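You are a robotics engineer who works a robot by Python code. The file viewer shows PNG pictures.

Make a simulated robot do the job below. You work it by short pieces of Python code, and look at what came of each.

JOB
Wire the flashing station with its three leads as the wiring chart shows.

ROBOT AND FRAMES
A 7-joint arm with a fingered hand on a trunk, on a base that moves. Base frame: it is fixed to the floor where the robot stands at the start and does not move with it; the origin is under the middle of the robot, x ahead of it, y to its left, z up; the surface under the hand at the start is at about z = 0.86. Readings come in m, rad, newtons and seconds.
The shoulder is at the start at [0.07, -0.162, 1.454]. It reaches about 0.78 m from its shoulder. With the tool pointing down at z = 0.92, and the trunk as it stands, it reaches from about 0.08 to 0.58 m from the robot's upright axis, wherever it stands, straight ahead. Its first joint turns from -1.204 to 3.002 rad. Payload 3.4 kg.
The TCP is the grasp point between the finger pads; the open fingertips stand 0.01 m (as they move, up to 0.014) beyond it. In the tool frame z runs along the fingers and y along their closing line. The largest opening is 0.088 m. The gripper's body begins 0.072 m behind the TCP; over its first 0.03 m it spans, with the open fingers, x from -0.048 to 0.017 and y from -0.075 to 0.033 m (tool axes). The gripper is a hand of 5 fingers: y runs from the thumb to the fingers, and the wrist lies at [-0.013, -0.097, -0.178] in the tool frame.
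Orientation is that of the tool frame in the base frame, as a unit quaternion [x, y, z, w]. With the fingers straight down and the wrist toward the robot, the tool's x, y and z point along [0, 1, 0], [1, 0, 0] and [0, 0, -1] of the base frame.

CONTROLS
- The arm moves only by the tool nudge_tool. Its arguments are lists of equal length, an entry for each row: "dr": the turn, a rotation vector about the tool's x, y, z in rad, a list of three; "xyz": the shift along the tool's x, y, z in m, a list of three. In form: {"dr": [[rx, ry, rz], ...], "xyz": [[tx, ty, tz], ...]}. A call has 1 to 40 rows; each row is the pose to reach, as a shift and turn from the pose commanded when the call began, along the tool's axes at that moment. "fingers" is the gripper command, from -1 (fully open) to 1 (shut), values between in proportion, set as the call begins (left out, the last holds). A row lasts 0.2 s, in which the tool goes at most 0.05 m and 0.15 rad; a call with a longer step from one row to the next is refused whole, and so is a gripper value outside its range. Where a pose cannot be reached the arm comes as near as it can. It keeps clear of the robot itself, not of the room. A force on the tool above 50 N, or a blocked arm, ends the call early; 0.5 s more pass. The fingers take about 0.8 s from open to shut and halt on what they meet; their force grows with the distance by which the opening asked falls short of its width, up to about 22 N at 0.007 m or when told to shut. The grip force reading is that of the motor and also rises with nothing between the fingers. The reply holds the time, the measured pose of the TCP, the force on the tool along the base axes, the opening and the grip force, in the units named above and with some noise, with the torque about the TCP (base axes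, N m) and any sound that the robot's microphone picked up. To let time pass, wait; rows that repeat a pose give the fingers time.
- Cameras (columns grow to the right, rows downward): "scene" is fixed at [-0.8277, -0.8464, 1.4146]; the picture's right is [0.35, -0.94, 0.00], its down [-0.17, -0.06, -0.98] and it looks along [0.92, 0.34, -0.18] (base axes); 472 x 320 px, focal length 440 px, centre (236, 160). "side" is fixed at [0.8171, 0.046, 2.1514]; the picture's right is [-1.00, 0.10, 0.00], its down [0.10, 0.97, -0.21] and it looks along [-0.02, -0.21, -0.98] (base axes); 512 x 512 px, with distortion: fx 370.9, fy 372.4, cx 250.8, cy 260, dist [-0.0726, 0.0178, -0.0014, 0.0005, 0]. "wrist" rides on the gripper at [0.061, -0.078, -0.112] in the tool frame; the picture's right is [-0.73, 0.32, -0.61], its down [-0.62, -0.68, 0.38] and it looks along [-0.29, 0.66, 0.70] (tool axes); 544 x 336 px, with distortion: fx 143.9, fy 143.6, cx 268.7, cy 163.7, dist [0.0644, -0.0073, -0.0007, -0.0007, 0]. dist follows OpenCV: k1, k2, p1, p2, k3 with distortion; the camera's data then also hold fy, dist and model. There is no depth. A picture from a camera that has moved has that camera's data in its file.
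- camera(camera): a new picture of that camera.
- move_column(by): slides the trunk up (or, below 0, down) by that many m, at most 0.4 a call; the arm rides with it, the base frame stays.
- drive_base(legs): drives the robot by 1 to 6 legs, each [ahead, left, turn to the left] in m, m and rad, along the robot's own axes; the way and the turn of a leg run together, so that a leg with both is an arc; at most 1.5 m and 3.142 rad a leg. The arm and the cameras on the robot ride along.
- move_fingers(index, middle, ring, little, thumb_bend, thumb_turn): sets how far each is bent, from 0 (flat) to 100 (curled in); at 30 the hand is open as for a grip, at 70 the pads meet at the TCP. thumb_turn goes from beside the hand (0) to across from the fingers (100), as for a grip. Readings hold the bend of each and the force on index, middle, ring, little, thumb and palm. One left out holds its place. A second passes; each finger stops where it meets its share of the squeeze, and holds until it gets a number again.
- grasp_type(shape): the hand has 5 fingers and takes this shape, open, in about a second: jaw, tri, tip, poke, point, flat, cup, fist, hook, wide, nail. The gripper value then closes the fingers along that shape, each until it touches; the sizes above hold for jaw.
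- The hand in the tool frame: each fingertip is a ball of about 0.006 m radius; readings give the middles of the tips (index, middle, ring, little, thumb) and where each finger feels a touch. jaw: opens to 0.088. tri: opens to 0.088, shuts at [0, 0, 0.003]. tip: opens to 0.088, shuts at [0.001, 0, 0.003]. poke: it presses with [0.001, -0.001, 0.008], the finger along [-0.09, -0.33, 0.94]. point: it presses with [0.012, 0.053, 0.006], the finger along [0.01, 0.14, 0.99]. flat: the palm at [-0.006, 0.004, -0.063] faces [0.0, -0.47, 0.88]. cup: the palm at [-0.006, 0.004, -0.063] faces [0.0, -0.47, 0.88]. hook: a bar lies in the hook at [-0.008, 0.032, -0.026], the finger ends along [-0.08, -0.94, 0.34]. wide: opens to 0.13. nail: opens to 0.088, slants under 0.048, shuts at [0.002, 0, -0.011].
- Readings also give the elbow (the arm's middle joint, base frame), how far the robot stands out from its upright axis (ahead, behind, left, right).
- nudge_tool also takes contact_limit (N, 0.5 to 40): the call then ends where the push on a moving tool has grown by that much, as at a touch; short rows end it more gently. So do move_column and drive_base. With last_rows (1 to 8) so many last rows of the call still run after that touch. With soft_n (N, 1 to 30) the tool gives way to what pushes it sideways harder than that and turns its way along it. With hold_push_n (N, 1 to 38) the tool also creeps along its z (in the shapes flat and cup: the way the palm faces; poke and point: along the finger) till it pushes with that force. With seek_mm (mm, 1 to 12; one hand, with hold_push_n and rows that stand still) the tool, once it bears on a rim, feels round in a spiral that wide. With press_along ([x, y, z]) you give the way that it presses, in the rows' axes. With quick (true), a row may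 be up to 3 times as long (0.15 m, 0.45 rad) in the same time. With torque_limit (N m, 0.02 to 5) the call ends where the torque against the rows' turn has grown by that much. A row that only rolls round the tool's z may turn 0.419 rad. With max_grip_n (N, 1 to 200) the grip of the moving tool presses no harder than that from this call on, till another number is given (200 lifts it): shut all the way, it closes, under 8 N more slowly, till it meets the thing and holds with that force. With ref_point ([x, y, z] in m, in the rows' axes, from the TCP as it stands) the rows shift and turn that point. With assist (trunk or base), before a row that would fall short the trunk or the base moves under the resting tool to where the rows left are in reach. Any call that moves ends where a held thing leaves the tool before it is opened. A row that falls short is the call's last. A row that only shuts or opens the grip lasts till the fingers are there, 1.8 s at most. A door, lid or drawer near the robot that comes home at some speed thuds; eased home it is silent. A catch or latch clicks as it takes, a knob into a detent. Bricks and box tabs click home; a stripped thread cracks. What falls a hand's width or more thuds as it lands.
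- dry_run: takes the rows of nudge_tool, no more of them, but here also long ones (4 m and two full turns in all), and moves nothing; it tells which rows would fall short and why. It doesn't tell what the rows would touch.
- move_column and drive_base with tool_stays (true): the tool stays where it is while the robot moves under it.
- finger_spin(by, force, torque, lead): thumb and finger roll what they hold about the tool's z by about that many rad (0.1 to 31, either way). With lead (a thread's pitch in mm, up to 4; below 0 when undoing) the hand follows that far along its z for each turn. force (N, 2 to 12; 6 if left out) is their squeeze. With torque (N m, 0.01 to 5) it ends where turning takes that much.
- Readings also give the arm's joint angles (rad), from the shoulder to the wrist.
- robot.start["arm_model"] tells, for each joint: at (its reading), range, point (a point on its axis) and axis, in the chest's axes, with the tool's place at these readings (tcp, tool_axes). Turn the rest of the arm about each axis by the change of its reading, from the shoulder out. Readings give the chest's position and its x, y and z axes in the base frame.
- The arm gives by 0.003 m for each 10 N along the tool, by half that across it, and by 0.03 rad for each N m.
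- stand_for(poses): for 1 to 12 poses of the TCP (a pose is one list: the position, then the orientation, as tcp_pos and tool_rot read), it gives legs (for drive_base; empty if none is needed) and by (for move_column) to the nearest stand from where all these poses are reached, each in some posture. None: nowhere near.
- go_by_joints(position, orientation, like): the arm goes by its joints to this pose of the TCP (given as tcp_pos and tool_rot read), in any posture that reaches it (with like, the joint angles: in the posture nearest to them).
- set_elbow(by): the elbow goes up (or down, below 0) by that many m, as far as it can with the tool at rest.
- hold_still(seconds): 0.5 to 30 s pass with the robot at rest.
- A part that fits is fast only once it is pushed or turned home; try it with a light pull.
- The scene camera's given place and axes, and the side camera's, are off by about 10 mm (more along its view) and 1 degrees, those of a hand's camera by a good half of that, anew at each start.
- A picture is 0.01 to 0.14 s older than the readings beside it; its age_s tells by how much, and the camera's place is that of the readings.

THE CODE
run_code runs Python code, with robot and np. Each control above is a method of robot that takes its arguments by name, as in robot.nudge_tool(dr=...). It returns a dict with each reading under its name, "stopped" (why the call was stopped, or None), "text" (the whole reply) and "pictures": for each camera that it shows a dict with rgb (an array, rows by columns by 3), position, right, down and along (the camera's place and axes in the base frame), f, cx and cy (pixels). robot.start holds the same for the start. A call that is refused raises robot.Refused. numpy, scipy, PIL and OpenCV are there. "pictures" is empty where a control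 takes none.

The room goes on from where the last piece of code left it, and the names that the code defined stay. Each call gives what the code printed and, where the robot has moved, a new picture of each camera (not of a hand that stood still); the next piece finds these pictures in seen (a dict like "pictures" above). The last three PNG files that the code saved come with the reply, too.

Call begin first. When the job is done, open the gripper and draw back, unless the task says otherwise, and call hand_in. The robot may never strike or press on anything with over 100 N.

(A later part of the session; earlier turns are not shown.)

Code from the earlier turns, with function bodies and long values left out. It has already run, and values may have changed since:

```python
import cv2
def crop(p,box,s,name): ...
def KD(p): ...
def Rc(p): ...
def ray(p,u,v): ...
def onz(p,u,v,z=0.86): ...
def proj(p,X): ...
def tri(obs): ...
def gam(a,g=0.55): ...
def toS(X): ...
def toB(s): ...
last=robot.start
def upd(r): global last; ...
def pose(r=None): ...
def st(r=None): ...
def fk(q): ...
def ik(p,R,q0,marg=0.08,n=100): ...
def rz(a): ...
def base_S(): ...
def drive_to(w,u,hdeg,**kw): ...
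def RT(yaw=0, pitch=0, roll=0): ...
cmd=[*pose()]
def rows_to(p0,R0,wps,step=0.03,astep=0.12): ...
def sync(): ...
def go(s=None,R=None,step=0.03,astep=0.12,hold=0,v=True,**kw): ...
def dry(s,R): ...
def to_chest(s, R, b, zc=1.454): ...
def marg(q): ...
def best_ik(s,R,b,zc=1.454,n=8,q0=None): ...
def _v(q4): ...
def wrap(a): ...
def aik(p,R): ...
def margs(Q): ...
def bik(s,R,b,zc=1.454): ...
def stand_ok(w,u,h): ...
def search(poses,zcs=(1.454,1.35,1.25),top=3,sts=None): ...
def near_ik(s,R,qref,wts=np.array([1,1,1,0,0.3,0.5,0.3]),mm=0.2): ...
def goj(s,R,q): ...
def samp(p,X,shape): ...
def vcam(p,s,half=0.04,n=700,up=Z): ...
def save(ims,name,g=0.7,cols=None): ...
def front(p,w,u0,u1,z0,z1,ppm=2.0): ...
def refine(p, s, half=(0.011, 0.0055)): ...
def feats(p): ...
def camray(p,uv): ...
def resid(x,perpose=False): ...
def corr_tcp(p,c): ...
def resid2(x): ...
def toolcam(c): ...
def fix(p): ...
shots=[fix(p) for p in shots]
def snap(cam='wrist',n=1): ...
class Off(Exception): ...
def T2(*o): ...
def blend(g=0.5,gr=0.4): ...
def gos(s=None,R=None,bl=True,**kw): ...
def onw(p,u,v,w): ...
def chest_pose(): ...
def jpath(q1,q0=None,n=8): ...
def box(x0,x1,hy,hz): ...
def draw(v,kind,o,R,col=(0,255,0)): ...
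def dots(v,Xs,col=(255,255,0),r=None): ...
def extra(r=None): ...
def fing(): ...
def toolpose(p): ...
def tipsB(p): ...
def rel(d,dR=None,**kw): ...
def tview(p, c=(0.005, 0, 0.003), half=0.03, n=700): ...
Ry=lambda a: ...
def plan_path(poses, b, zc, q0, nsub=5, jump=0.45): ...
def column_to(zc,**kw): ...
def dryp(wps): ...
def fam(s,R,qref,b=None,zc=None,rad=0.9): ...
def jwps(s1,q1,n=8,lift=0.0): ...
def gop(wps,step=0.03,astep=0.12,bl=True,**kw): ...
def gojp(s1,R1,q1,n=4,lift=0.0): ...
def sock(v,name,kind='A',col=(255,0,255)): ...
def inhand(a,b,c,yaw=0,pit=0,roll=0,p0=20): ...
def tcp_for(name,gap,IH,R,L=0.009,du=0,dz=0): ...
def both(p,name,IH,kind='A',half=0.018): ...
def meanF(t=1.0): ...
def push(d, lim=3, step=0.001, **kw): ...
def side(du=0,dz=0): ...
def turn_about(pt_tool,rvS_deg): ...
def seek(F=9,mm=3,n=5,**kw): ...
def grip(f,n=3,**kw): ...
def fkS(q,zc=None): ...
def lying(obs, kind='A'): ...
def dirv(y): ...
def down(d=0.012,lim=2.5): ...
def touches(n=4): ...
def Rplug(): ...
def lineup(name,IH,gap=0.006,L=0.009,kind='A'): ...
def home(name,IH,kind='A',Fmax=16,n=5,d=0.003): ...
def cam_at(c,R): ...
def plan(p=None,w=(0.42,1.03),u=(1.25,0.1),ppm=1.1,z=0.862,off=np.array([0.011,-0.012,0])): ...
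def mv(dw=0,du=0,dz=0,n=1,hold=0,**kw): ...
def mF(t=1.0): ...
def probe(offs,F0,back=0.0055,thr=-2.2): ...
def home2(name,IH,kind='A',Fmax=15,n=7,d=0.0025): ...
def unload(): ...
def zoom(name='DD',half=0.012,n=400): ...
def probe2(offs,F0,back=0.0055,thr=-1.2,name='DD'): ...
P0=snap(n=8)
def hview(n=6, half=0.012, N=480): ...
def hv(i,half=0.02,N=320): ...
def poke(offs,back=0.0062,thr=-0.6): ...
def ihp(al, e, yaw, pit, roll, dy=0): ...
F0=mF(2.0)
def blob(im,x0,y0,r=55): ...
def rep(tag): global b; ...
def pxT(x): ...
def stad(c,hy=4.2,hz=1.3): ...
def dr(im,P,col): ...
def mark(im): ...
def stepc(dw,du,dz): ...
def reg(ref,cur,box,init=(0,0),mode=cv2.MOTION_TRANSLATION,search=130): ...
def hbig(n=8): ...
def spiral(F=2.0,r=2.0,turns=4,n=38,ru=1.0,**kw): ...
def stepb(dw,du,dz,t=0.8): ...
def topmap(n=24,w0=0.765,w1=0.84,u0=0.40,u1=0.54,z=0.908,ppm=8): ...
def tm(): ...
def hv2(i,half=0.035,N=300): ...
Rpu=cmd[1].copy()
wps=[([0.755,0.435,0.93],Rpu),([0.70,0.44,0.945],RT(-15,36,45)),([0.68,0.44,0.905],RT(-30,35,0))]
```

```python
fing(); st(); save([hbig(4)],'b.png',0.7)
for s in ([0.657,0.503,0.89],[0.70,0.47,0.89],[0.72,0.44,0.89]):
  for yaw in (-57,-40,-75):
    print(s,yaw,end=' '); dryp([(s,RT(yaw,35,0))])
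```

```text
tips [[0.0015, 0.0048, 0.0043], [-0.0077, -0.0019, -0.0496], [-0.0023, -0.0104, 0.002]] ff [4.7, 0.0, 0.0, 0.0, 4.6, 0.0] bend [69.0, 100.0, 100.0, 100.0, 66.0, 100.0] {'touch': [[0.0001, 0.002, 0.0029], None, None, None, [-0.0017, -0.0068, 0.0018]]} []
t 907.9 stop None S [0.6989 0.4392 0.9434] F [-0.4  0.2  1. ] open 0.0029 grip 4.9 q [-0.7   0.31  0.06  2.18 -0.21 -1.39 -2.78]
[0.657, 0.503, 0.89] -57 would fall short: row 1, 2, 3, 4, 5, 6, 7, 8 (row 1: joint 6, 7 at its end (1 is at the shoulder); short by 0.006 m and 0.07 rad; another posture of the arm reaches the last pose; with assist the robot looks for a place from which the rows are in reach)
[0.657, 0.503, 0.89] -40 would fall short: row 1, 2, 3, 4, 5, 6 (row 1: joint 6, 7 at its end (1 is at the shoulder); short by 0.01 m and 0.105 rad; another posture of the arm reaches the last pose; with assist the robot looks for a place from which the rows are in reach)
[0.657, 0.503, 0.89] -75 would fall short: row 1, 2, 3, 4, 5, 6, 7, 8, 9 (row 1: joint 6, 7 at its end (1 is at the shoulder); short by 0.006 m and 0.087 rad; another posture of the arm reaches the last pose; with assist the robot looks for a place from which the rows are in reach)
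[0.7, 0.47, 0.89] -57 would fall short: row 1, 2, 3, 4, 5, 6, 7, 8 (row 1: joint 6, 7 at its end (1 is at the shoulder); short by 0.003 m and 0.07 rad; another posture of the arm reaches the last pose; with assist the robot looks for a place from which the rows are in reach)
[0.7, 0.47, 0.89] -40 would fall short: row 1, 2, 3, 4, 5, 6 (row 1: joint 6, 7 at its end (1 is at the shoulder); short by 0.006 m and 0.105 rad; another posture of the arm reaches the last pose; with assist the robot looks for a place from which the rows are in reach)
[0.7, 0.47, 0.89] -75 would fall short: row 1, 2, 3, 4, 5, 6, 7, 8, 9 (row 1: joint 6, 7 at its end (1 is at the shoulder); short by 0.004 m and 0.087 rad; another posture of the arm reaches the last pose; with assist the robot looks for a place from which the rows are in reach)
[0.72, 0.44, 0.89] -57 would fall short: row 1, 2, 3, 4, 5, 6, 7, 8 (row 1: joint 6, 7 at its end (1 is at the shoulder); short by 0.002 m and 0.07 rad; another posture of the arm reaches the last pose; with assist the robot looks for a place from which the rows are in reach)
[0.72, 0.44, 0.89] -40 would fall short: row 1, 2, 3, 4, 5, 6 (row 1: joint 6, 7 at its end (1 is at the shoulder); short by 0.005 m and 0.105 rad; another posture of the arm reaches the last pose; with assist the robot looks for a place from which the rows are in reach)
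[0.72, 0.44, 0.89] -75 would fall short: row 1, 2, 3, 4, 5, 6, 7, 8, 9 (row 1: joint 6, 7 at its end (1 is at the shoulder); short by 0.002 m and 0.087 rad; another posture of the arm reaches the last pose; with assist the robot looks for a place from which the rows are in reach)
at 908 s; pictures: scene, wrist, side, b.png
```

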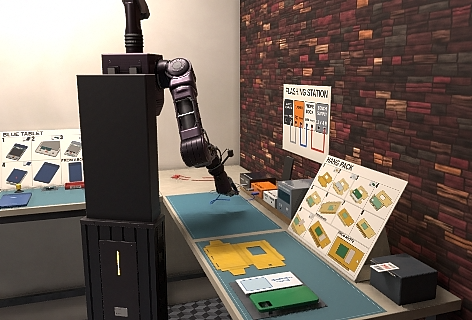

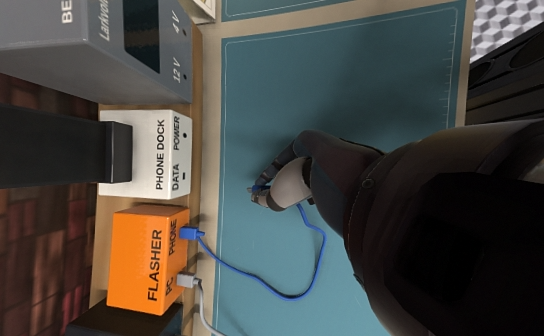

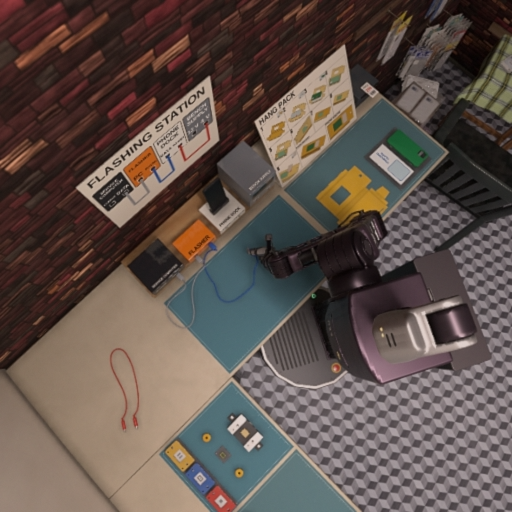

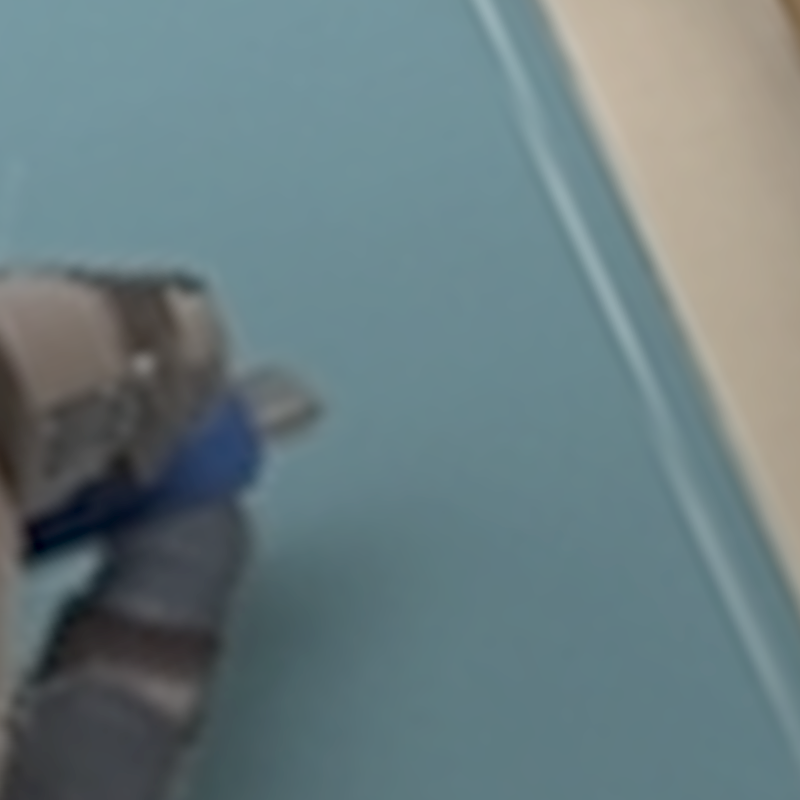

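```python
qnow=np.array(last['joint angles'])
for yaw in (-57,-30):
    s=[0.68,0.46,0.93]; Q,el=aik(*to_chest(s,RT(yaw,35,0),base_S(),last['chest position'][2])); m=margs(Q)
    ok=np.where(m>0.1)[0]; print(yaw,len(Q),len(ok))
    for i in ok[::max(1,len(ok)//10)]: print('   ',Q[i].round(2),m[i].round(2))
q1,m,el=near_ik([0.68,0.46,0.93],RT(-57,35,0),qnow); print(q1,m); jpath(q1)
print(robot.start['arm_model']['range'] if 'range' in robot.start['arm_model'] else [j['range'] for j in robot.start['arm_model']['joints']])
```

```text
-57 288 6
    [ 1.22  0.73 -2.43  1.51  1.88 -1.19 -1.83] 0.14
    [ 1.17  0.77 -2.33  1.51  1.82 -1.26 -1.81] 0.16
    [ 1.22  0.73 -2.43  1.51 -1.26  1.19  1.31] 0.14
    [ 1.17  0.77 -2.33  1.51 -1.32  1.26  1.33] 0.16
    [ 1.19 -0.28  2.37  1.51  0.88  0.92 -0.07] 0.12
    [ 1.23 -0.24  2.45  1.51  0.79  0.87 -0.01] 0.12
-30 288 0
[ 1.1684  0.7721 -2.3259  1.513   1.8183 -1.2557 -1.8092] 0.15797913518630713
  tcp [0.698 0.441 0.945] cam [0.673 0.411 1.088] wr [0.58  0.443 1.11 ] el [0.475 0.208 1.162]
  tcp [0.606 0.574 0.911] cam [0.634 0.512 1.042] wr [0.551 0.523 1.099] el [0.519 0.264 1.13 ]
  tcp [0.513 0.642 0.904] cam [0.585 0.583 1.019] wr [0.521 0.58  1.097] el [0.565 0.322 1.119]
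  tcp [0.455 0.644 0.895] cam [0.551 0.612 1.003] wr [0.501 0.611 1.09 ] el [0.61  0.375 1.128]
  tcp [0.454 0.606 0.88 ] cam [0.554 0.606 0.988] wr [0.506 0.624 1.075] el [0.653 0.421 1.153]
  tcp [0.507 0.553 0.872] cam [0.597 0.58  0.987] wr [0.543 0.626 1.058] el [0.692 0.455 1.192]
  tcp [0.593 0.502 0.888] cam [0.666 0.547 1.009] wr [0.612 0.619 1.053] el [0.726 0.476 1.241]
  tcp [0.682 0.457 0.93 ] cam [0.738 0.511 1.056] wr [0.702 0.604 1.068] el [0.753 0.482 1.296]
[[-1.15192, 2.96706], [-0.40143, 2.56563], [-2.56563, 2.56563], [0.03491, 2.51327], [-2.86234, 2.86234], [-1.41372, 1.41372], [-3.00197, 3.00197]]
at 908 s; pictures: none, as the robot has not moved
```

```python
print(base_S(), last['chest position'])
for b_ in [base_S(),(0.27,0.52,90),(0.28,0.47,75)]:
  for zc in (1.25,1.32,1.39,1.45):
    out=[]
    for s,yaw in (([0.657,0.503,0.87],-57),([0.68,0.44,0.87],-57),([0.68,0.44,0.87],-30),([0.68,0.44,0.87],-80),([0.68,0.44,0.87],0)):
        Q,el=aik(*to_chest(s,RT(yaw,33,0),b_,zc)); 
        if len(Q)==0: out.append(None); continue
        m=margs(Q); k=(Q[:,5]<0)&(Q[:,1]>0); 
        i=np.where(k,m,-9).argmax(); out.append((round(float(m[i]),2),Q[i].round(1).tolist()))
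    print(np.round(b_,2),zc); [print('     ',o_) for o_ in out]
```

```text
(np.float64(0.3005470170047821), np.float64(0.420873960431775), np.float64(60.15487407625016)) [0.5141, 0.0332, 1.4058]
[ 0.3   0.42 60.15] 1.25
      (0.09, [1.5, 0.8, -2.5, 1.8, 2.0, -1.3, -1.7])
      (0.06, [1.5, 1.0, -2.4, 1.9, 1.8, -1.4, -1.7])
      (0.0, [1.5, 0.8, -2.6, 2.1, 1.5, -1.4, -1.7])
      (0.13, [1.5, 1.1, -2.4, 1.8, 2.0, -1.3, -1.7])
      (-0.13, [1.5, 0.7, -2.7, 2.3, 1.1, -1.5, -1.7])
[ 0.3   0.42 60.15] 1.32
      (0.17, [1.3, 0.7, -2.4, 1.6, 1.9, -1.2, -1.8])
      (0.16, [1.3, 0.9, -2.4, 1.7, 1.8, -1.2, -1.8])
      (0.1, [1.3, 0.8, -2.5, 1.9, 1.5, -1.3, -1.8])
      (0.21, [1.2, 1.0, -2.4, 1.6, 2.1, -1.2, -1.8])
      (-0.06, [1.2, 0.6, -2.6, 2.0, 1.1, -1.4, -1.7])
[ 0.3   0.42 60.15] 1.39
      (0.21, [1.1, 0.6, -2.3, 1.3, 1.9, -1.2, -1.9])
      (0.24, [1.0, 0.7, -2.3, 1.4, 1.8, -1.2, -1.9])
      (0.17, [1.0, 0.7, -2.4, 1.6, 1.4, -1.2, -1.9])
      (0.27, [1.0, 0.8, -2.2, 1.2, 2.1, -1.1, -1.9])
      (0.02, [1.0, 0.6, -2.5, 1.7, 1.1, -1.3, -1.8])
[ 0.3   0.42 60.15] 1.45
      (0.21, [0.9, 0.4, -2.4, 0.9, 2.1, -1.2, -2.1])
      (0.25, [0.8, 0.6, -2.2, 1.0, 1.9, -1.2, -2.1])
      (0.23, [0.9, 0.6, -2.3, 1.2, 1.5, -1.2, -2.0])
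      (0.26, [0.8, 0.6, -2.2, 0.8, 2.3, -1.2, -2.1])
      (0.11, [0.8, 0.5, -2.4, 1.4, 1.0, -1.3, -1.9])
[ 0.27  0.52 90.  ] 1.25
      (0.48, [-0.5, 1.7, -0.9, 2.0, 1.8, -0.9, -1.9])
      (0.54, [-0.4, 1.7, -1.3, 2.0, 1.8, -0.7, -2.0])
      (0.33, [0.7, 0.0, 2.2, 2.2, -1.0, -1.0, 1.5])
      (0.54, [0.4, 1.8, -2.0, 1.8, 2.2, -0.8, -2.3])
      (0.08, [-0.9, 1.5, -0.8, 2.3, 0.5, -1.3, -1.6])
[ 0.27  0.52 90.  ] 1.32
      (0.5, [0.4, 1.5, -1.9, 1.8, 1.7, -0.9, -1.9])
      (0.68, [0.3, 1.5, -1.9, 1.7, 1.7, -0.7, -2.0])
      (0.51, [0.3, 1.4, -1.9, 1.9, 1.1, -0.9, -1.7])
      (0.48, [-0.1, 1.5, -1.5, 1.5, 2.4, -0.8, -2.4])
      (0.21, [0.4, 1.3, -2.2, 2.1, 0.5, -1.2, -1.5])
[ 0.27  0.52 90.  ] 1.39
      (0.57, [0.3, 1.3, -1.8, 1.5, 1.8, -0.8, -2.0])
      (0.67, [0.1, 1.3, -1.7, 1.4, 1.8, -0.7, -2.1])
      (0.6, [0.2, 1.2, -1.9, 1.6, 1.2, -0.8, -1.7])
      (0.52, [-0.3, 1.3, -1.2, 1.2, 2.2, -0.9, -2.4])
      (0.33, [0.3, 1.1, -2.1, 1.8, 0.6, -1.1, -1.5])
[ 0.27  0.52 90.  ] 1.45
      (0.59, [0.4, 1.0, -2.0, 1.2, 2.1, -0.8, -2.2])
      (0.66, [0.1, 1.1, -1.8, 1.1, 2.0, -0.8, -2.3])
      (0.64, [0.2, 1.0, -1.9, 1.3, 1.3, -0.7, -1.9])
      (0.43, [-0.1, 1.0, -1.5, 0.8, 2.4, -1.0, -2.5])
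      (0.45, [0.2, 0.9, -2.1, 1.5, 0.7, -1.0, -1.6])
[ 0.28  0.47 75.  ] 1.25
      (0.12, [1.5, 0.0, 2.4, 2.0, -2.2, -0.7, 2.7])
      (0.33, [1.2, 0.0, 2.2, 2.0, -1.8, -0.9, 2.3])
      (0.07, [1.3, 0.0, 2.5, 2.2, -1.4, -0.3, 1.6])
      (0.3, [1.3, 0.2, 2.3, 1.8, -2.0, -1.1, 2.6])
      (-0.13, [1.3, 0.1, 2.7, 2.4, 0.4, -0.6, -0.4])
[ 0.28  0.47 75.  ] 1.32
      (0.26, [1.1, 1.2, -2.3, 1.7, 1.7, -1.2, -1.8])
      (0.29, [1.0, 0.0, 2.3, 1.8, -1.8, -0.9, 2.5])
      (0.16, [1.0, 1.2, -2.3, 2.0, 1.2, -1.3, -1.8])
      (0.32, [1.0, 1.4, -2.2, 1.6, 2.0, -1.1, -2.0])
      (0.02, [1.0, 1.1, -2.5, 2.1, 0.8, -1.4, -1.7])
[ 0.28  0.47 75.  ] 1.39
      (0.32, [0.9, 1.0, -2.1, 1.4, 1.8, -1.1, -1.9])
      (0.41, [0.8, 1.1, -2.1, 1.5, 1.7, -1.0, -2.0])
      (0.3, [0.8, 1.0, -2.3, 1.7, 1.3, -1.1, -1.8])
      (0.41, [0.7, 1.1, -2.2, 1.3, 2.2, -1.0, -2.1])
      (0.13, [0.7, 1.0, -2.4, 1.8, 0.8, -1.3, -1.7])
[ 0.28  0.47 75.  ] 1.45
      (0.39, [0.7, 0.8, -2.2, 1.1, 1.9, -1.0, -2.1])
      (0.43, [0.6, 0.9, -2.0, 1.1, 1.8, -1.0, -2.1])
      (0.4, [0.6, 0.9, -2.2, 1.3, 1.4, -1.0, -1.9])
      (0.41, [0.6, 0.9, -2.2, 0.9, 2.4, -1.0, -2.3])
      (0.24, [0.6, 0.8, -2.3, 1.5, 0.9, -1.2, -1.8])
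at 908 s; pictures: none, as the robot has not moved
```

```python
print(last['elbow'], toS(last['elbow']))
r=upd(robot.set_elbow(by=0.12)); st(); print(toS(last['elbow']), extra())
drive_to(0.27,0.52,90,tool_stays=True); sync(); st(); print(toS(last['elbow']), extra())
dryp([([0.68,0.44,0.90],RT(-45,35,0))])
```

```text
[0.4625, -0.2318, 1.1608] [0.4738 0.2078 1.1608]
t 908.5 stop None S [0.7002 0.4398 0.9434] F [ 0.3 -0.3  0.4] open 0.0032 grip 4.9 q [-0.7   0.31  0.06  2.18 -0.21 -1.39 -2.78]
[0.4763 0.2078 1.1613] []
base [ 0.272  0.516 81.24 ] None
t 914.4 stop None S [0.6998 0.4351 0.9448] F [-0.5 -0.1  0.3] open 0.0039 grip 4.4 q [-1.17  0.06  0.55  2.05  0.04 -0.88 -2.8 ]
[0.4304 0.2867 1.2629] []
every row is in reach
at 914 s; pictures: scene, wrist, side
```

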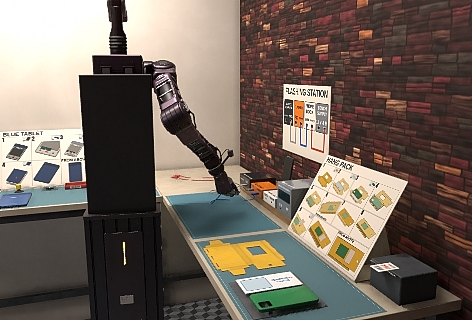

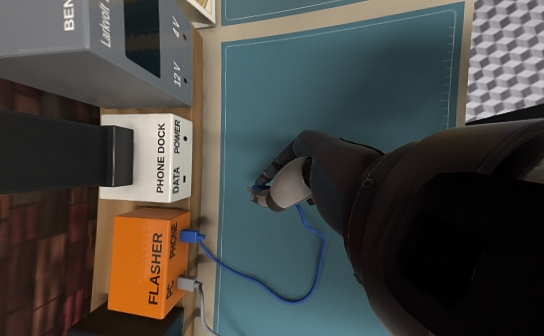

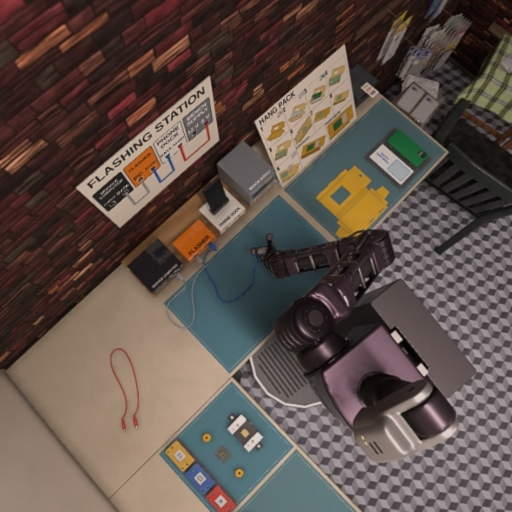

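```python
qnow=np.array(last['joint angles'])
s=[0.69,0.44,0.96]
for R_ in (RT(-25,35,25),RT(-45,35,0)):
    q1,m,el=near_ik(s,R_,np.array([-0.3,1.2,-1.2,1.7,0.8,-0.9,-1.9]),mm=0.3); print(q1.round(2),m); jpath(q1)
```

```text
[-0.49  1.47 -1.13  2.14  0.37 -1.1  -1.24] 0.31108104376757506
  tcp [0.697 0.436 0.945] cam [0.671 0.407 1.088] wr [0.578 0.44  1.109] el [0.43  0.285 1.261]
  tcp [0.659 0.535 0.911] cam [0.656 0.481 1.049] wr [0.567 0.504 1.09 ] el [0.488 0.303 1.238]
  tcp [0.611 0.596 0.894] cam [0.632 0.533 1.026] wr [0.549 0.549 1.081] el [0.545 0.329 1.226]
  tcp [0.57  0.614 0.885] cam [0.609 0.557 1.016] wr [0.532 0.571 1.08 ] el [0.598 0.362 1.226]
  tcp [0.553 0.597 0.882] cam [0.6   0.553 1.015] wr [0.527 0.573 1.081] el [0.645 0.398 1.238]
  tcp [0.57  0.554 0.887] cam [0.612 0.53  1.027] wr [0.536 0.56  1.087] el [0.686 0.435 1.264]
  tcp [0.62  0.498 0.91 ] cam [0.643 0.496 1.056] wr [0.563 0.538 1.101] el [0.718 0.469 1.302]
  tcp [0.691 0.438 0.961] cam [0.684 0.458 1.107] wr [0.602 0.512 1.127] el [0.739 0.498 1.35 ]
[ 0.53  1.46 -1.93  1.85  1.37 -1.07 -1.84] 0.34640337197265403
  tcp [0.697 0.436 0.945] cam [0.671 0.407 1.088] wr [0.578 0.44  1.109] el [0.43  0.285 1.261]
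  tcp [0.603 0.602 0.881] cam [0.629 0.535 1.01 ] wr [0.548 0.547 1.068] el [0.489 0.33  1.203]
  tcp [0.502 0.696 0.869] cam [0.574 0.627 0.978] wr [0.512 0.623 1.057] el [0.547 0.388 1.17 ]
  tcp [0.44  0.709 0.866] cam [0.538 0.665 0.967] wr [0.491 0.66  1.056] el [0.603 0.449 1.165]
  tcp [0.446 0.669 0.859] cam [0.548 0.66  0.965] wr [0.501 0.669 1.054] el [0.653 0.502 1.187]
  tcp [0.516 0.605 0.861] cam [0.602 0.626 0.979] wr [0.544 0.659 1.055] el [0.696 0.538 1.231]
  tcp [0.615 0.528 0.895] cam [0.677 0.574 1.021] wr [0.611 0.633 1.069] el [0.727 0.55  1.289]
  tcp [0.691 0.438 0.961] cam [0.735 0.502 1.087] wr [0.68  0.586 1.099] el [0.744 0.535 1.348]
at 914 s; pictures: none, as the robot has not moved
```

```python
gos([0.69,0.44,0.935],RT(-30,35,22),step=0.015,astep=0.08); print(toS(last['elbow']))
gos([0.68,0.44,0.905],RT(-45,35,0),step=0.015,astep=0.08); print(toS(last['elbow']))
fing(); save([hbig(4)],'b.png',0.7)
```

```text
t 916.1 stop None S [0.6886 0.4416 0.935 ] F [-0.3  0.1  0.1] open 0.0038 grip 4.5 q [-1.14  0.88  0.03  2.05  0.42 -1.41 -1.96]
[0.6522 0.3627 1.2951]
t 917.8 stop None S [0.6819 0.4381 0.9037] F [ 0.1 -0.3 -0.6] open 0.0039 grip 4.4 q [-0.59  1.13 -0.52  1.67  1.1  -1.41 -1.98]
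[0.7021 0.4596 1.2678]
tips [[0.0006, 0.0064, 0.0049], [-0.0077, -0.001, -0.0475], [-0.0026, -0.0102, 0.0023]] ff [3.8, 0.1, 0.1, 0.0, 3.9, 0.0] bend [68.0, 99.0, 100.0, 100.0, 66.0, 100.0] {'touch': [[-0.0002, 0.0025, 0.0029], None, None, None, [-0.0018, -0.0068, 0.0015]]} []
at 918 s; pictures: scene, wrist, side, b.png
```

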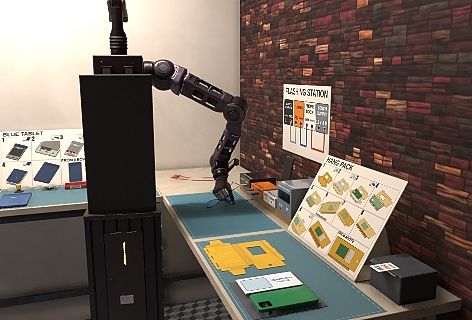

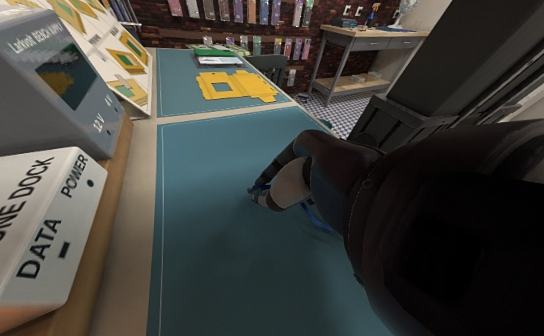

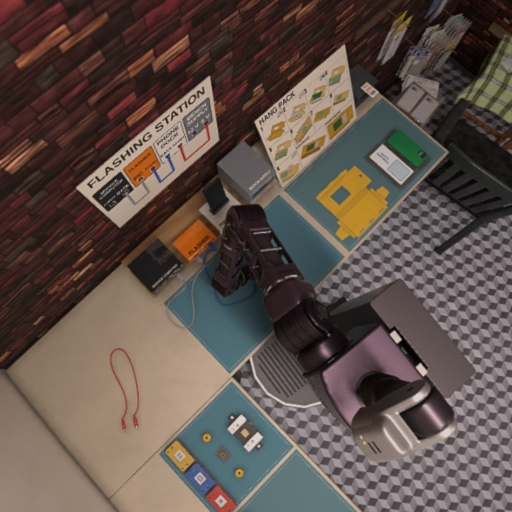

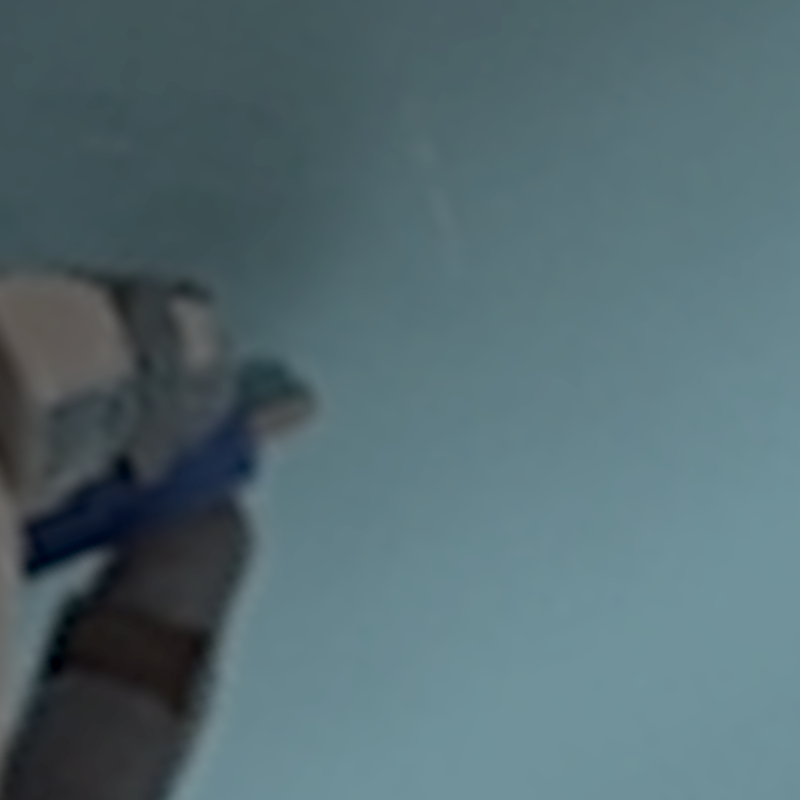

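```python
r=upd(robot.set_elbow(by=0.06)); st(); print(toS(last['elbow']))
drive_to(0.27,0.52,90,tool_stays=True); sync(); st()
gos([0.68,0.44,0.882],RT(-45,35,0),step=0.01); F0=mF(1.5)
ims=[hbig(3)[250:700,0:500]]
down(0.014,lim=1.5); print((mF(1)-F0).round(1)); ims.append(hbig(3)[250:700,0:500]); fing()
save(ims,'a.png',0.6,cols=2)
```

```text
t 919.8 stop None S [0.6792 0.4418 0.9047] F [-0.3 -0.1  0.3] open 0.0039 grip 4.8 q [ 0.3   1.29 -1.73  1.67  1.36 -1.04 -1.84]
[0.7339 0.5484 1.2944]
base [ 0.271  0.521 90.063] None
t 922.4 stop None S [0.6812 0.4401 0.904 ] F [-0.5  0.7 -1.3] open 0.0039 grip 4.5 q [ 0.14  1.32 -1.76  1.64  1.46 -0.81 -1.85]
t 923.5 stop None S [0.6804 0.4406 0.8827] F [-0.3  0.6 -0.8] open 0.0039 grip 4.5 q [ 0.13  1.25 -1.75  1.54  1.49 -0.8  -1.89]
t 927.7 stop stopped in row 10: the force on the tool changed by as much as was asked; the commanded pose now lies on the row's line, as far along as the tool got S [0.6793 0.4389 0.8734] F [-0.2  0.3  0. ] open 0.0044 grip 5.0 q [ 0.12  1.21 -1.74  1.5   1.5  -0.8  -1.9 ]
[0.  0.2 0.7]
tips [[0.0019, 0.006, 0.0042], [-0.0067, -0.0014, -0.0481], [-0.0012, -0.0105, 0.0019]] ff [4.4, 0.0, 0.1, 0.0, 4.2, 0.0] bend [69.0, 99.0, 100.0, 100.0, 66.0, 100.0] {'touch': [[0.0015, 0.0019, 0.003], None, None, None, [-0.0015, -0.0055, 0.0025]]} []
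at 929 s; pictures: scene, wrist, side, a.png
```

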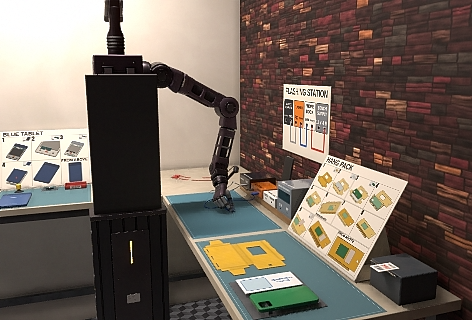

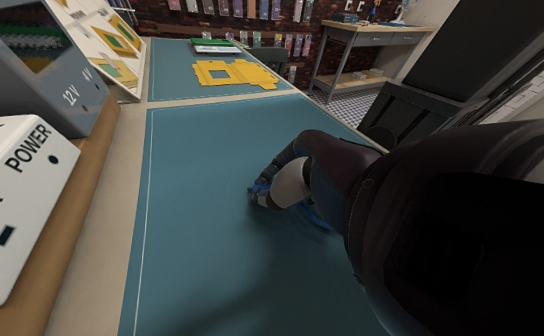

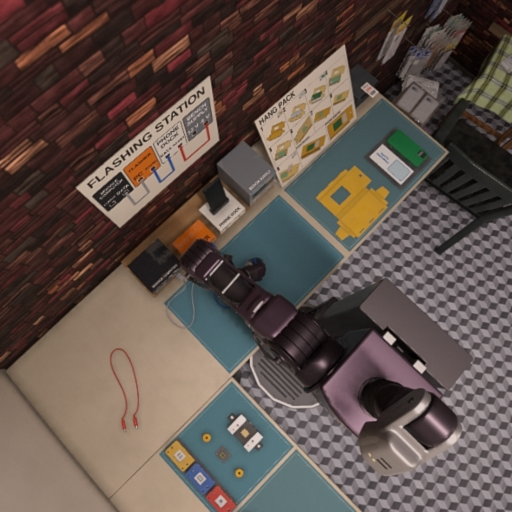

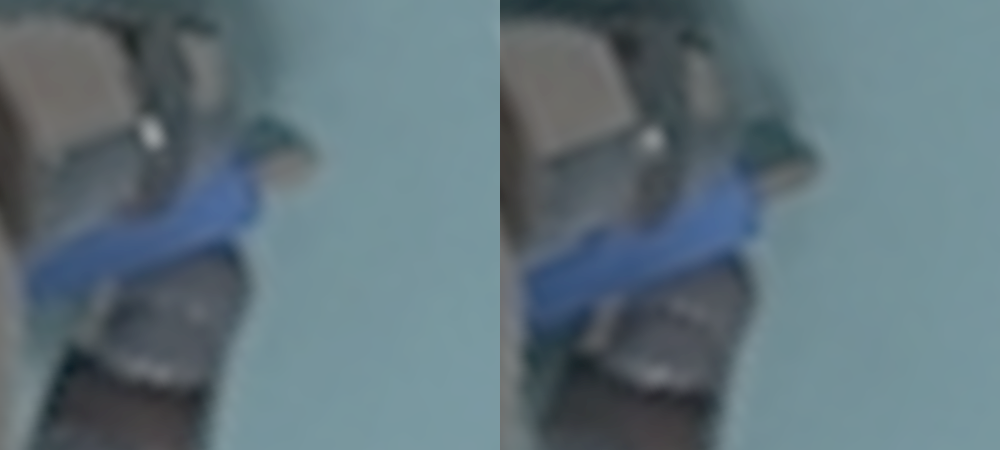

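```python
ims=[]
for k in range(5):
    F=stepb(0,0,-1)
    if F[2]>2.5: break
save(ims,'a.png',0.6,cols=3); fing()
```

```text
[680.2 440.3 872.4] [679.9 440.7 871.9] [-0.4 -0.5  1.3] 4.7 4.0
[680.2 440.3 871.4] [679.2 441.  871.7] [0.1 0.2 1.9] 4.5 4.3
[680.2 440.3 870.4] [679.9 440.9 870.9] [ 0.3 -0.1  3.6] 11.1 12.2
tips [[0.0012, 0.0044, 0.0039], [-0.0072, -0.0024, -0.0496], [-0.0017, -0.009, 0.0019]] ff [11.1, 0.1, 0.0, 0.0, 12.2, 0.0] bend [68.0, 100.0, 100.0, 100.0, 67.0, 100.0] {'touch': [[-0.0004, 0.0021, 0.0036], None, None, None, [-0.0014, -0.0068, 0.002]]} []
at 933 s; pictures: scene, wrist, side, a.png
```

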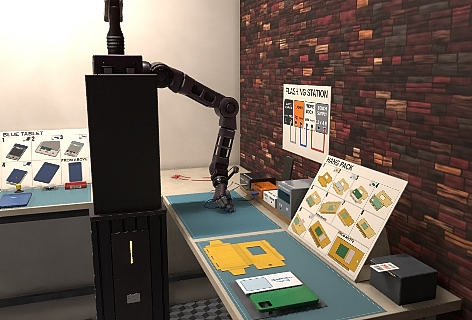

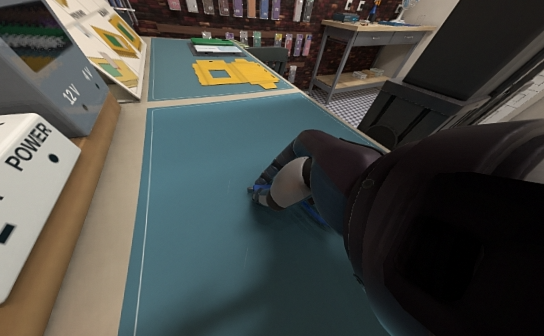

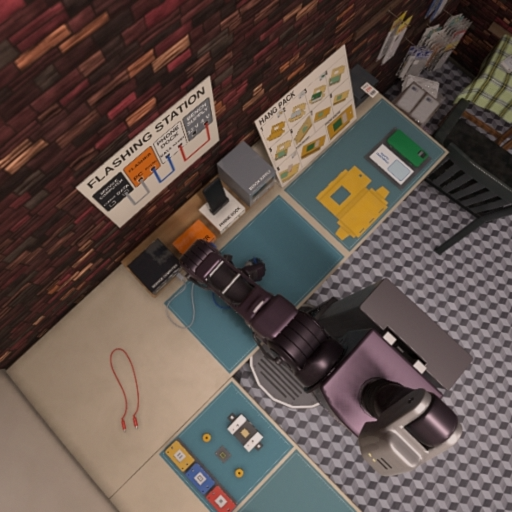

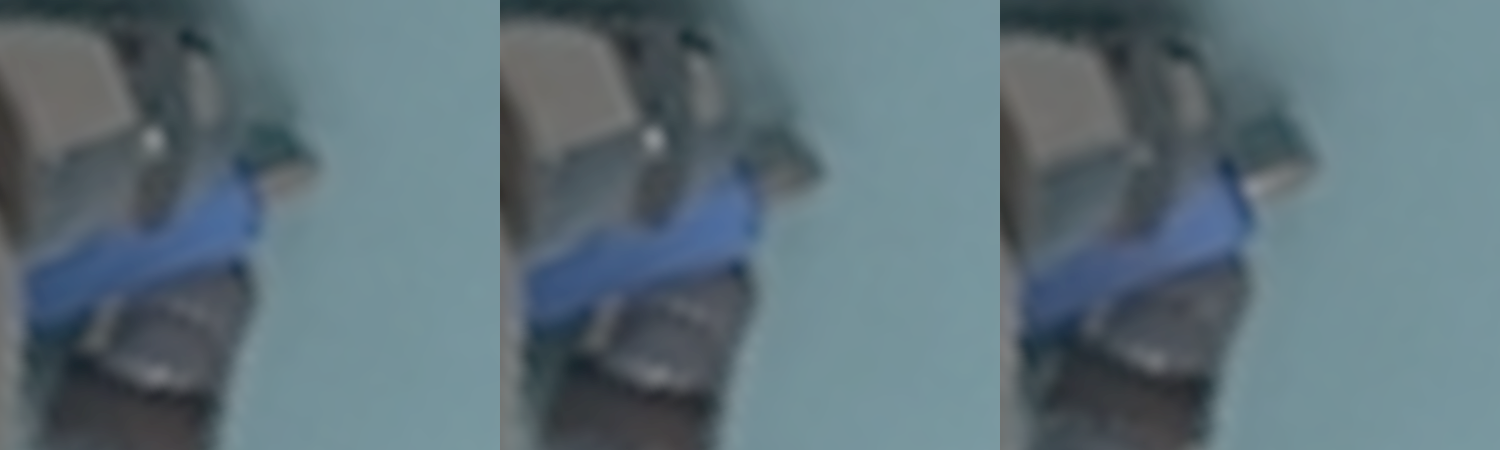

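```python
ims=[]
stepb(0,0,0.8)
grip(0.85); ims.append(hbig(3)[250:700,0:500])
grip(0.68); ims.append(hbig(3)[250:700,0:500])
p=snap(n=6)
save(ims,'a.png',0.6,cols=3)
save([vcam(p,toS(last['tcp_pos']),0.035,800)['rgb']],'b.png',0.6)
```

```text
[680.2 440.3 871.2] [679.1 441.6 871.1] [ 0.9 -0.5  2.6] 10.5 10.6
t 936.1 stop None S [0.679  0.4415 0.8709] F [-0.4 -0.6  0.9] open 0.0068 grip 0.1 q [ 0.12  1.21 -1.74  1.49  1.51 -0.8  -1.9 ]
tips [[0.0011, 0.0069, 0.004], [-0.0072, -0.0024, -0.0496], [-0.0015, -0.011, 0.0022]] ff [0.3, 0.0, 0.1, 0.1, 1.1, 0.0] bend [67.0, 100.0, 100.0, 100.0, 64.0, 100.0] {'touch': [[0.0, 0.0016, 0.0027], None, None, None, [-0.0049, -0.0096, 0.0063]]} []
t 937.4 stop None S [0.6797 0.4419 0.8702] F [ 0.   0.4 -0.5] open 0.015 grip 0.0 q [ 0.12  1.21 -1.74  1.49  1.51 -0.8  -1.9 ]
tips [[-0.0003, 0.0134, 0.003], [-0.0064, -0.0037, -0.0405], [0.0002, -0.0136, 0.0026]] ff [0.1, 0.0, 0.1, 0.0, 0.1, 0.0] bend [63.0, 93.0, 95.0, 96.0, 64.0, 100.0] {} []
shot 162
at 937 s; pictures: scene, wrist, side, a.png, b.png
```

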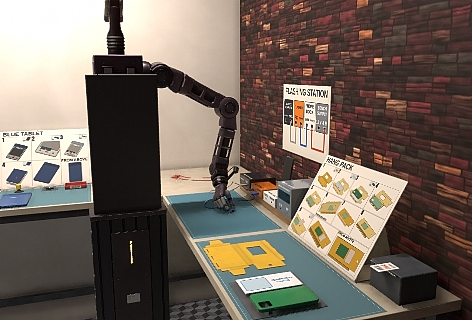

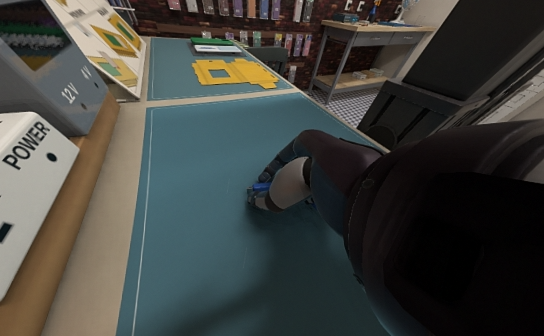

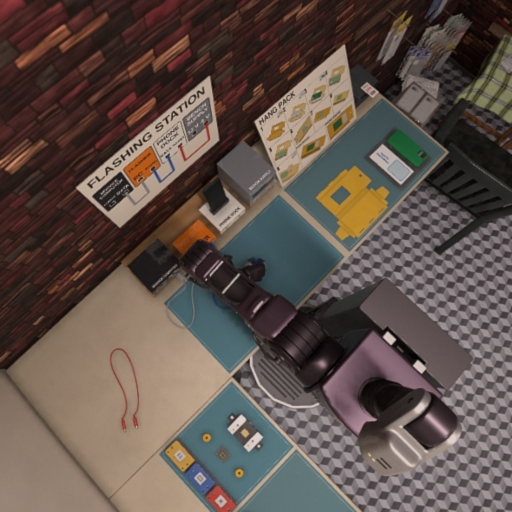

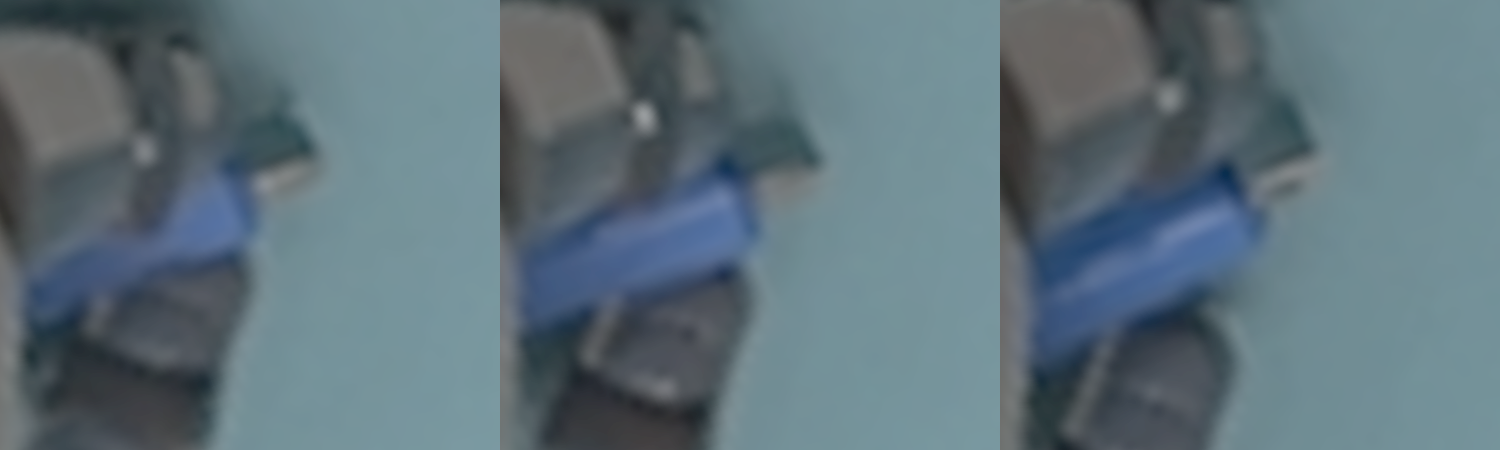

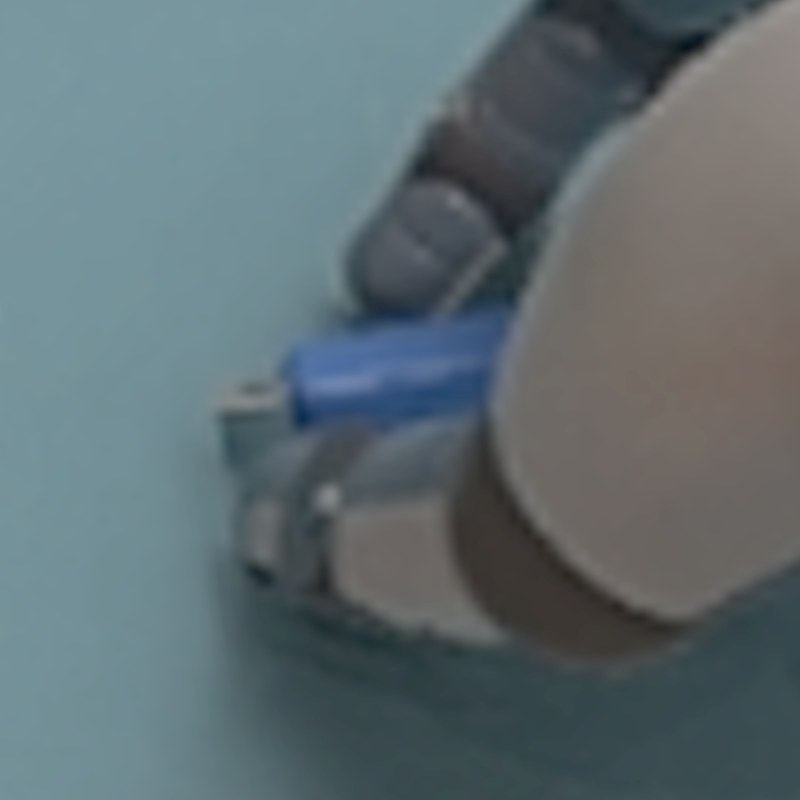

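```python
grip(0.55); sync()
mv(0,0,0.02,n=4)
gos([0.66,0.44,0.905],RT(-35,10,0),step=0.015); 
pA=snap(n=6); vA=vcam(pA,[0.678,0.443,0.866],0.035,800,up=toB([-0.7,-0.7,0]))
save([vA['rgb']],'a.png',0.6)
```

```text
t 938.4 stop None S [0.6797 0.4419 0.8702] F [-0.3  0.9  0.4] open 0.0196 grip 0.0 q [ 0.12  1.21 -1.74  1.49  1.51 -0.8  -1.9 ]
tips [[0.0, 0.0146, 0.0032], [-0.0064, -0.0037, -0.0405], [0.0005, -0.017, 0.003]] ff [0.0, 0.1, 0.0, 0.0, 0.1, 0.1] bend [61.0, 93.0, 95.0, 96.0, 62.0, 100.0] {} []
t 940.9 stop None S [0.6599 0.438  0.9068] F [ 0.1  0.4 -0.5] open 0.0196 grip 0.0 q [ 0.02  1.43 -1.76  1.75  1.47 -0.45 -2.3 ]
shot 163
at 941 s; pictures: scene, wrist, side, a.png
```

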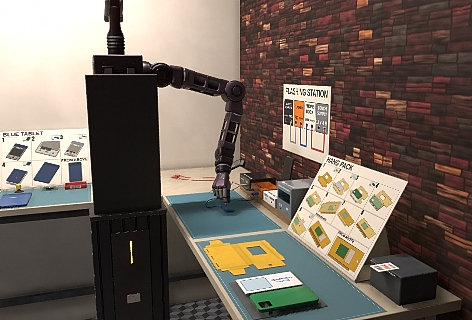

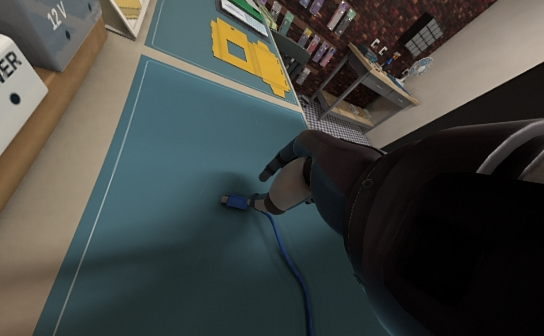

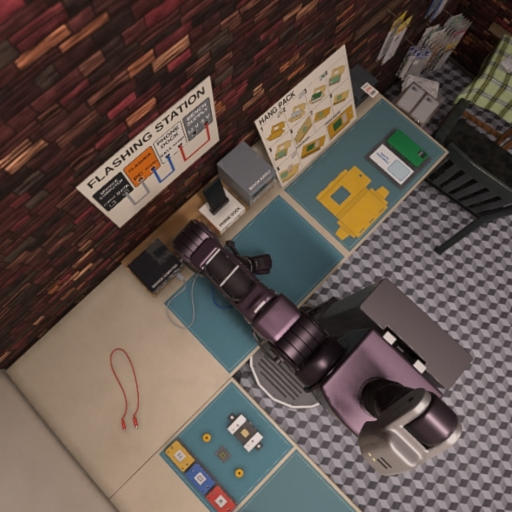

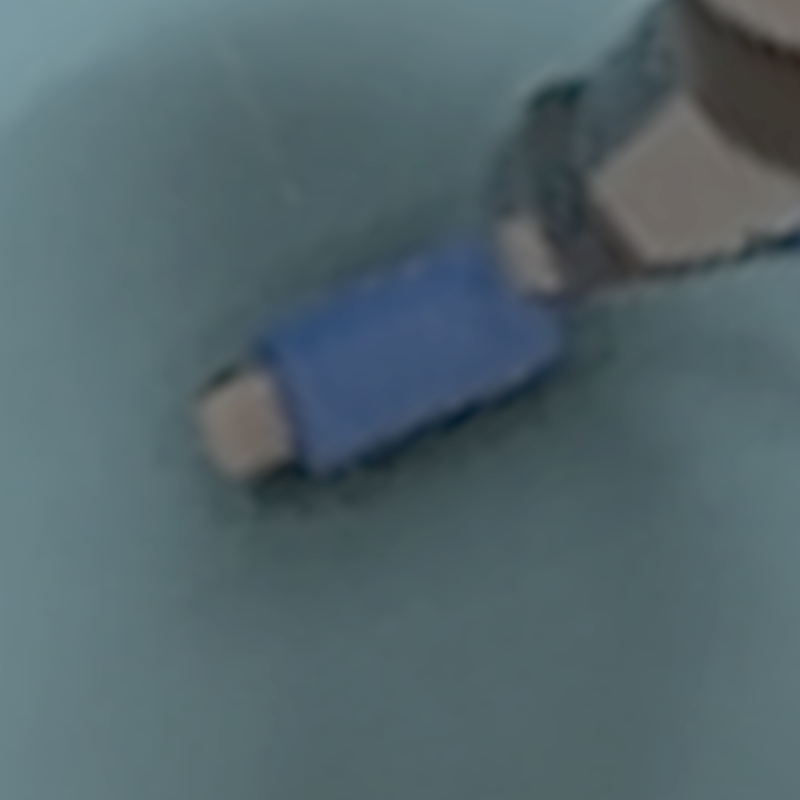

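```python
gos([0.635,0.455,0.91],RT(-35,0,0),step=0.015); pB=snap(n=6)
gos(cam_at([0.68,0.445,0.99],RT(-30,10,0)),RT(-30,10,0),step=0.015) if False else None
gos([0.64,0.41,0.915],RT(-30,5,0),step=0.015); pC=snap(n=6)
def topv(p,c,z,half=0.03,ppm=12):
    g=np.arange(-half,half,0.001/ppm)
    X=toB([c[0],c[1],z])-g[:,None,None]*toB([1,0,0])-g[None,:,None]*toB([0,1,0])
    im=gam(samp(p,X.reshape(-1,3),(len(g),len(g))),0.6).copy()
    for k in range(0,len(g),10*ppm): im[k,::5]=255; im[::5,k]=255
    return im
save([topv(p,[0.675,0.445],0.8665) for p in (pA,pB,pC)],'a.png',1.0,cols=2)
for p in (pA,pB,pC): print(toS(p['position']))
```

```text
t 941.8 stop None S [0.6352 0.4551 0.911 ] F [-0.3 -0.2  0. ] open 0.0196 grip 0.0 q [ 0.    1.46 -1.74  1.79  1.7  -0.35 -2.62]
shot 164
t 943.3 stop None S [0.6389 0.4098 0.9135] F [ 0.1 -0.2  0.1] open 0.0196 grip 0.0 q [-0.07  1.43 -1.79  1.82  1.2  -0.33 -2.16]
shot 165
[0.7361 0.4876 1.0379]
[0.728  0.49   1.0348]
[0.7187 0.4583 1.0421]
at 943 s; pictures: scene, wrist, side, a.png
```

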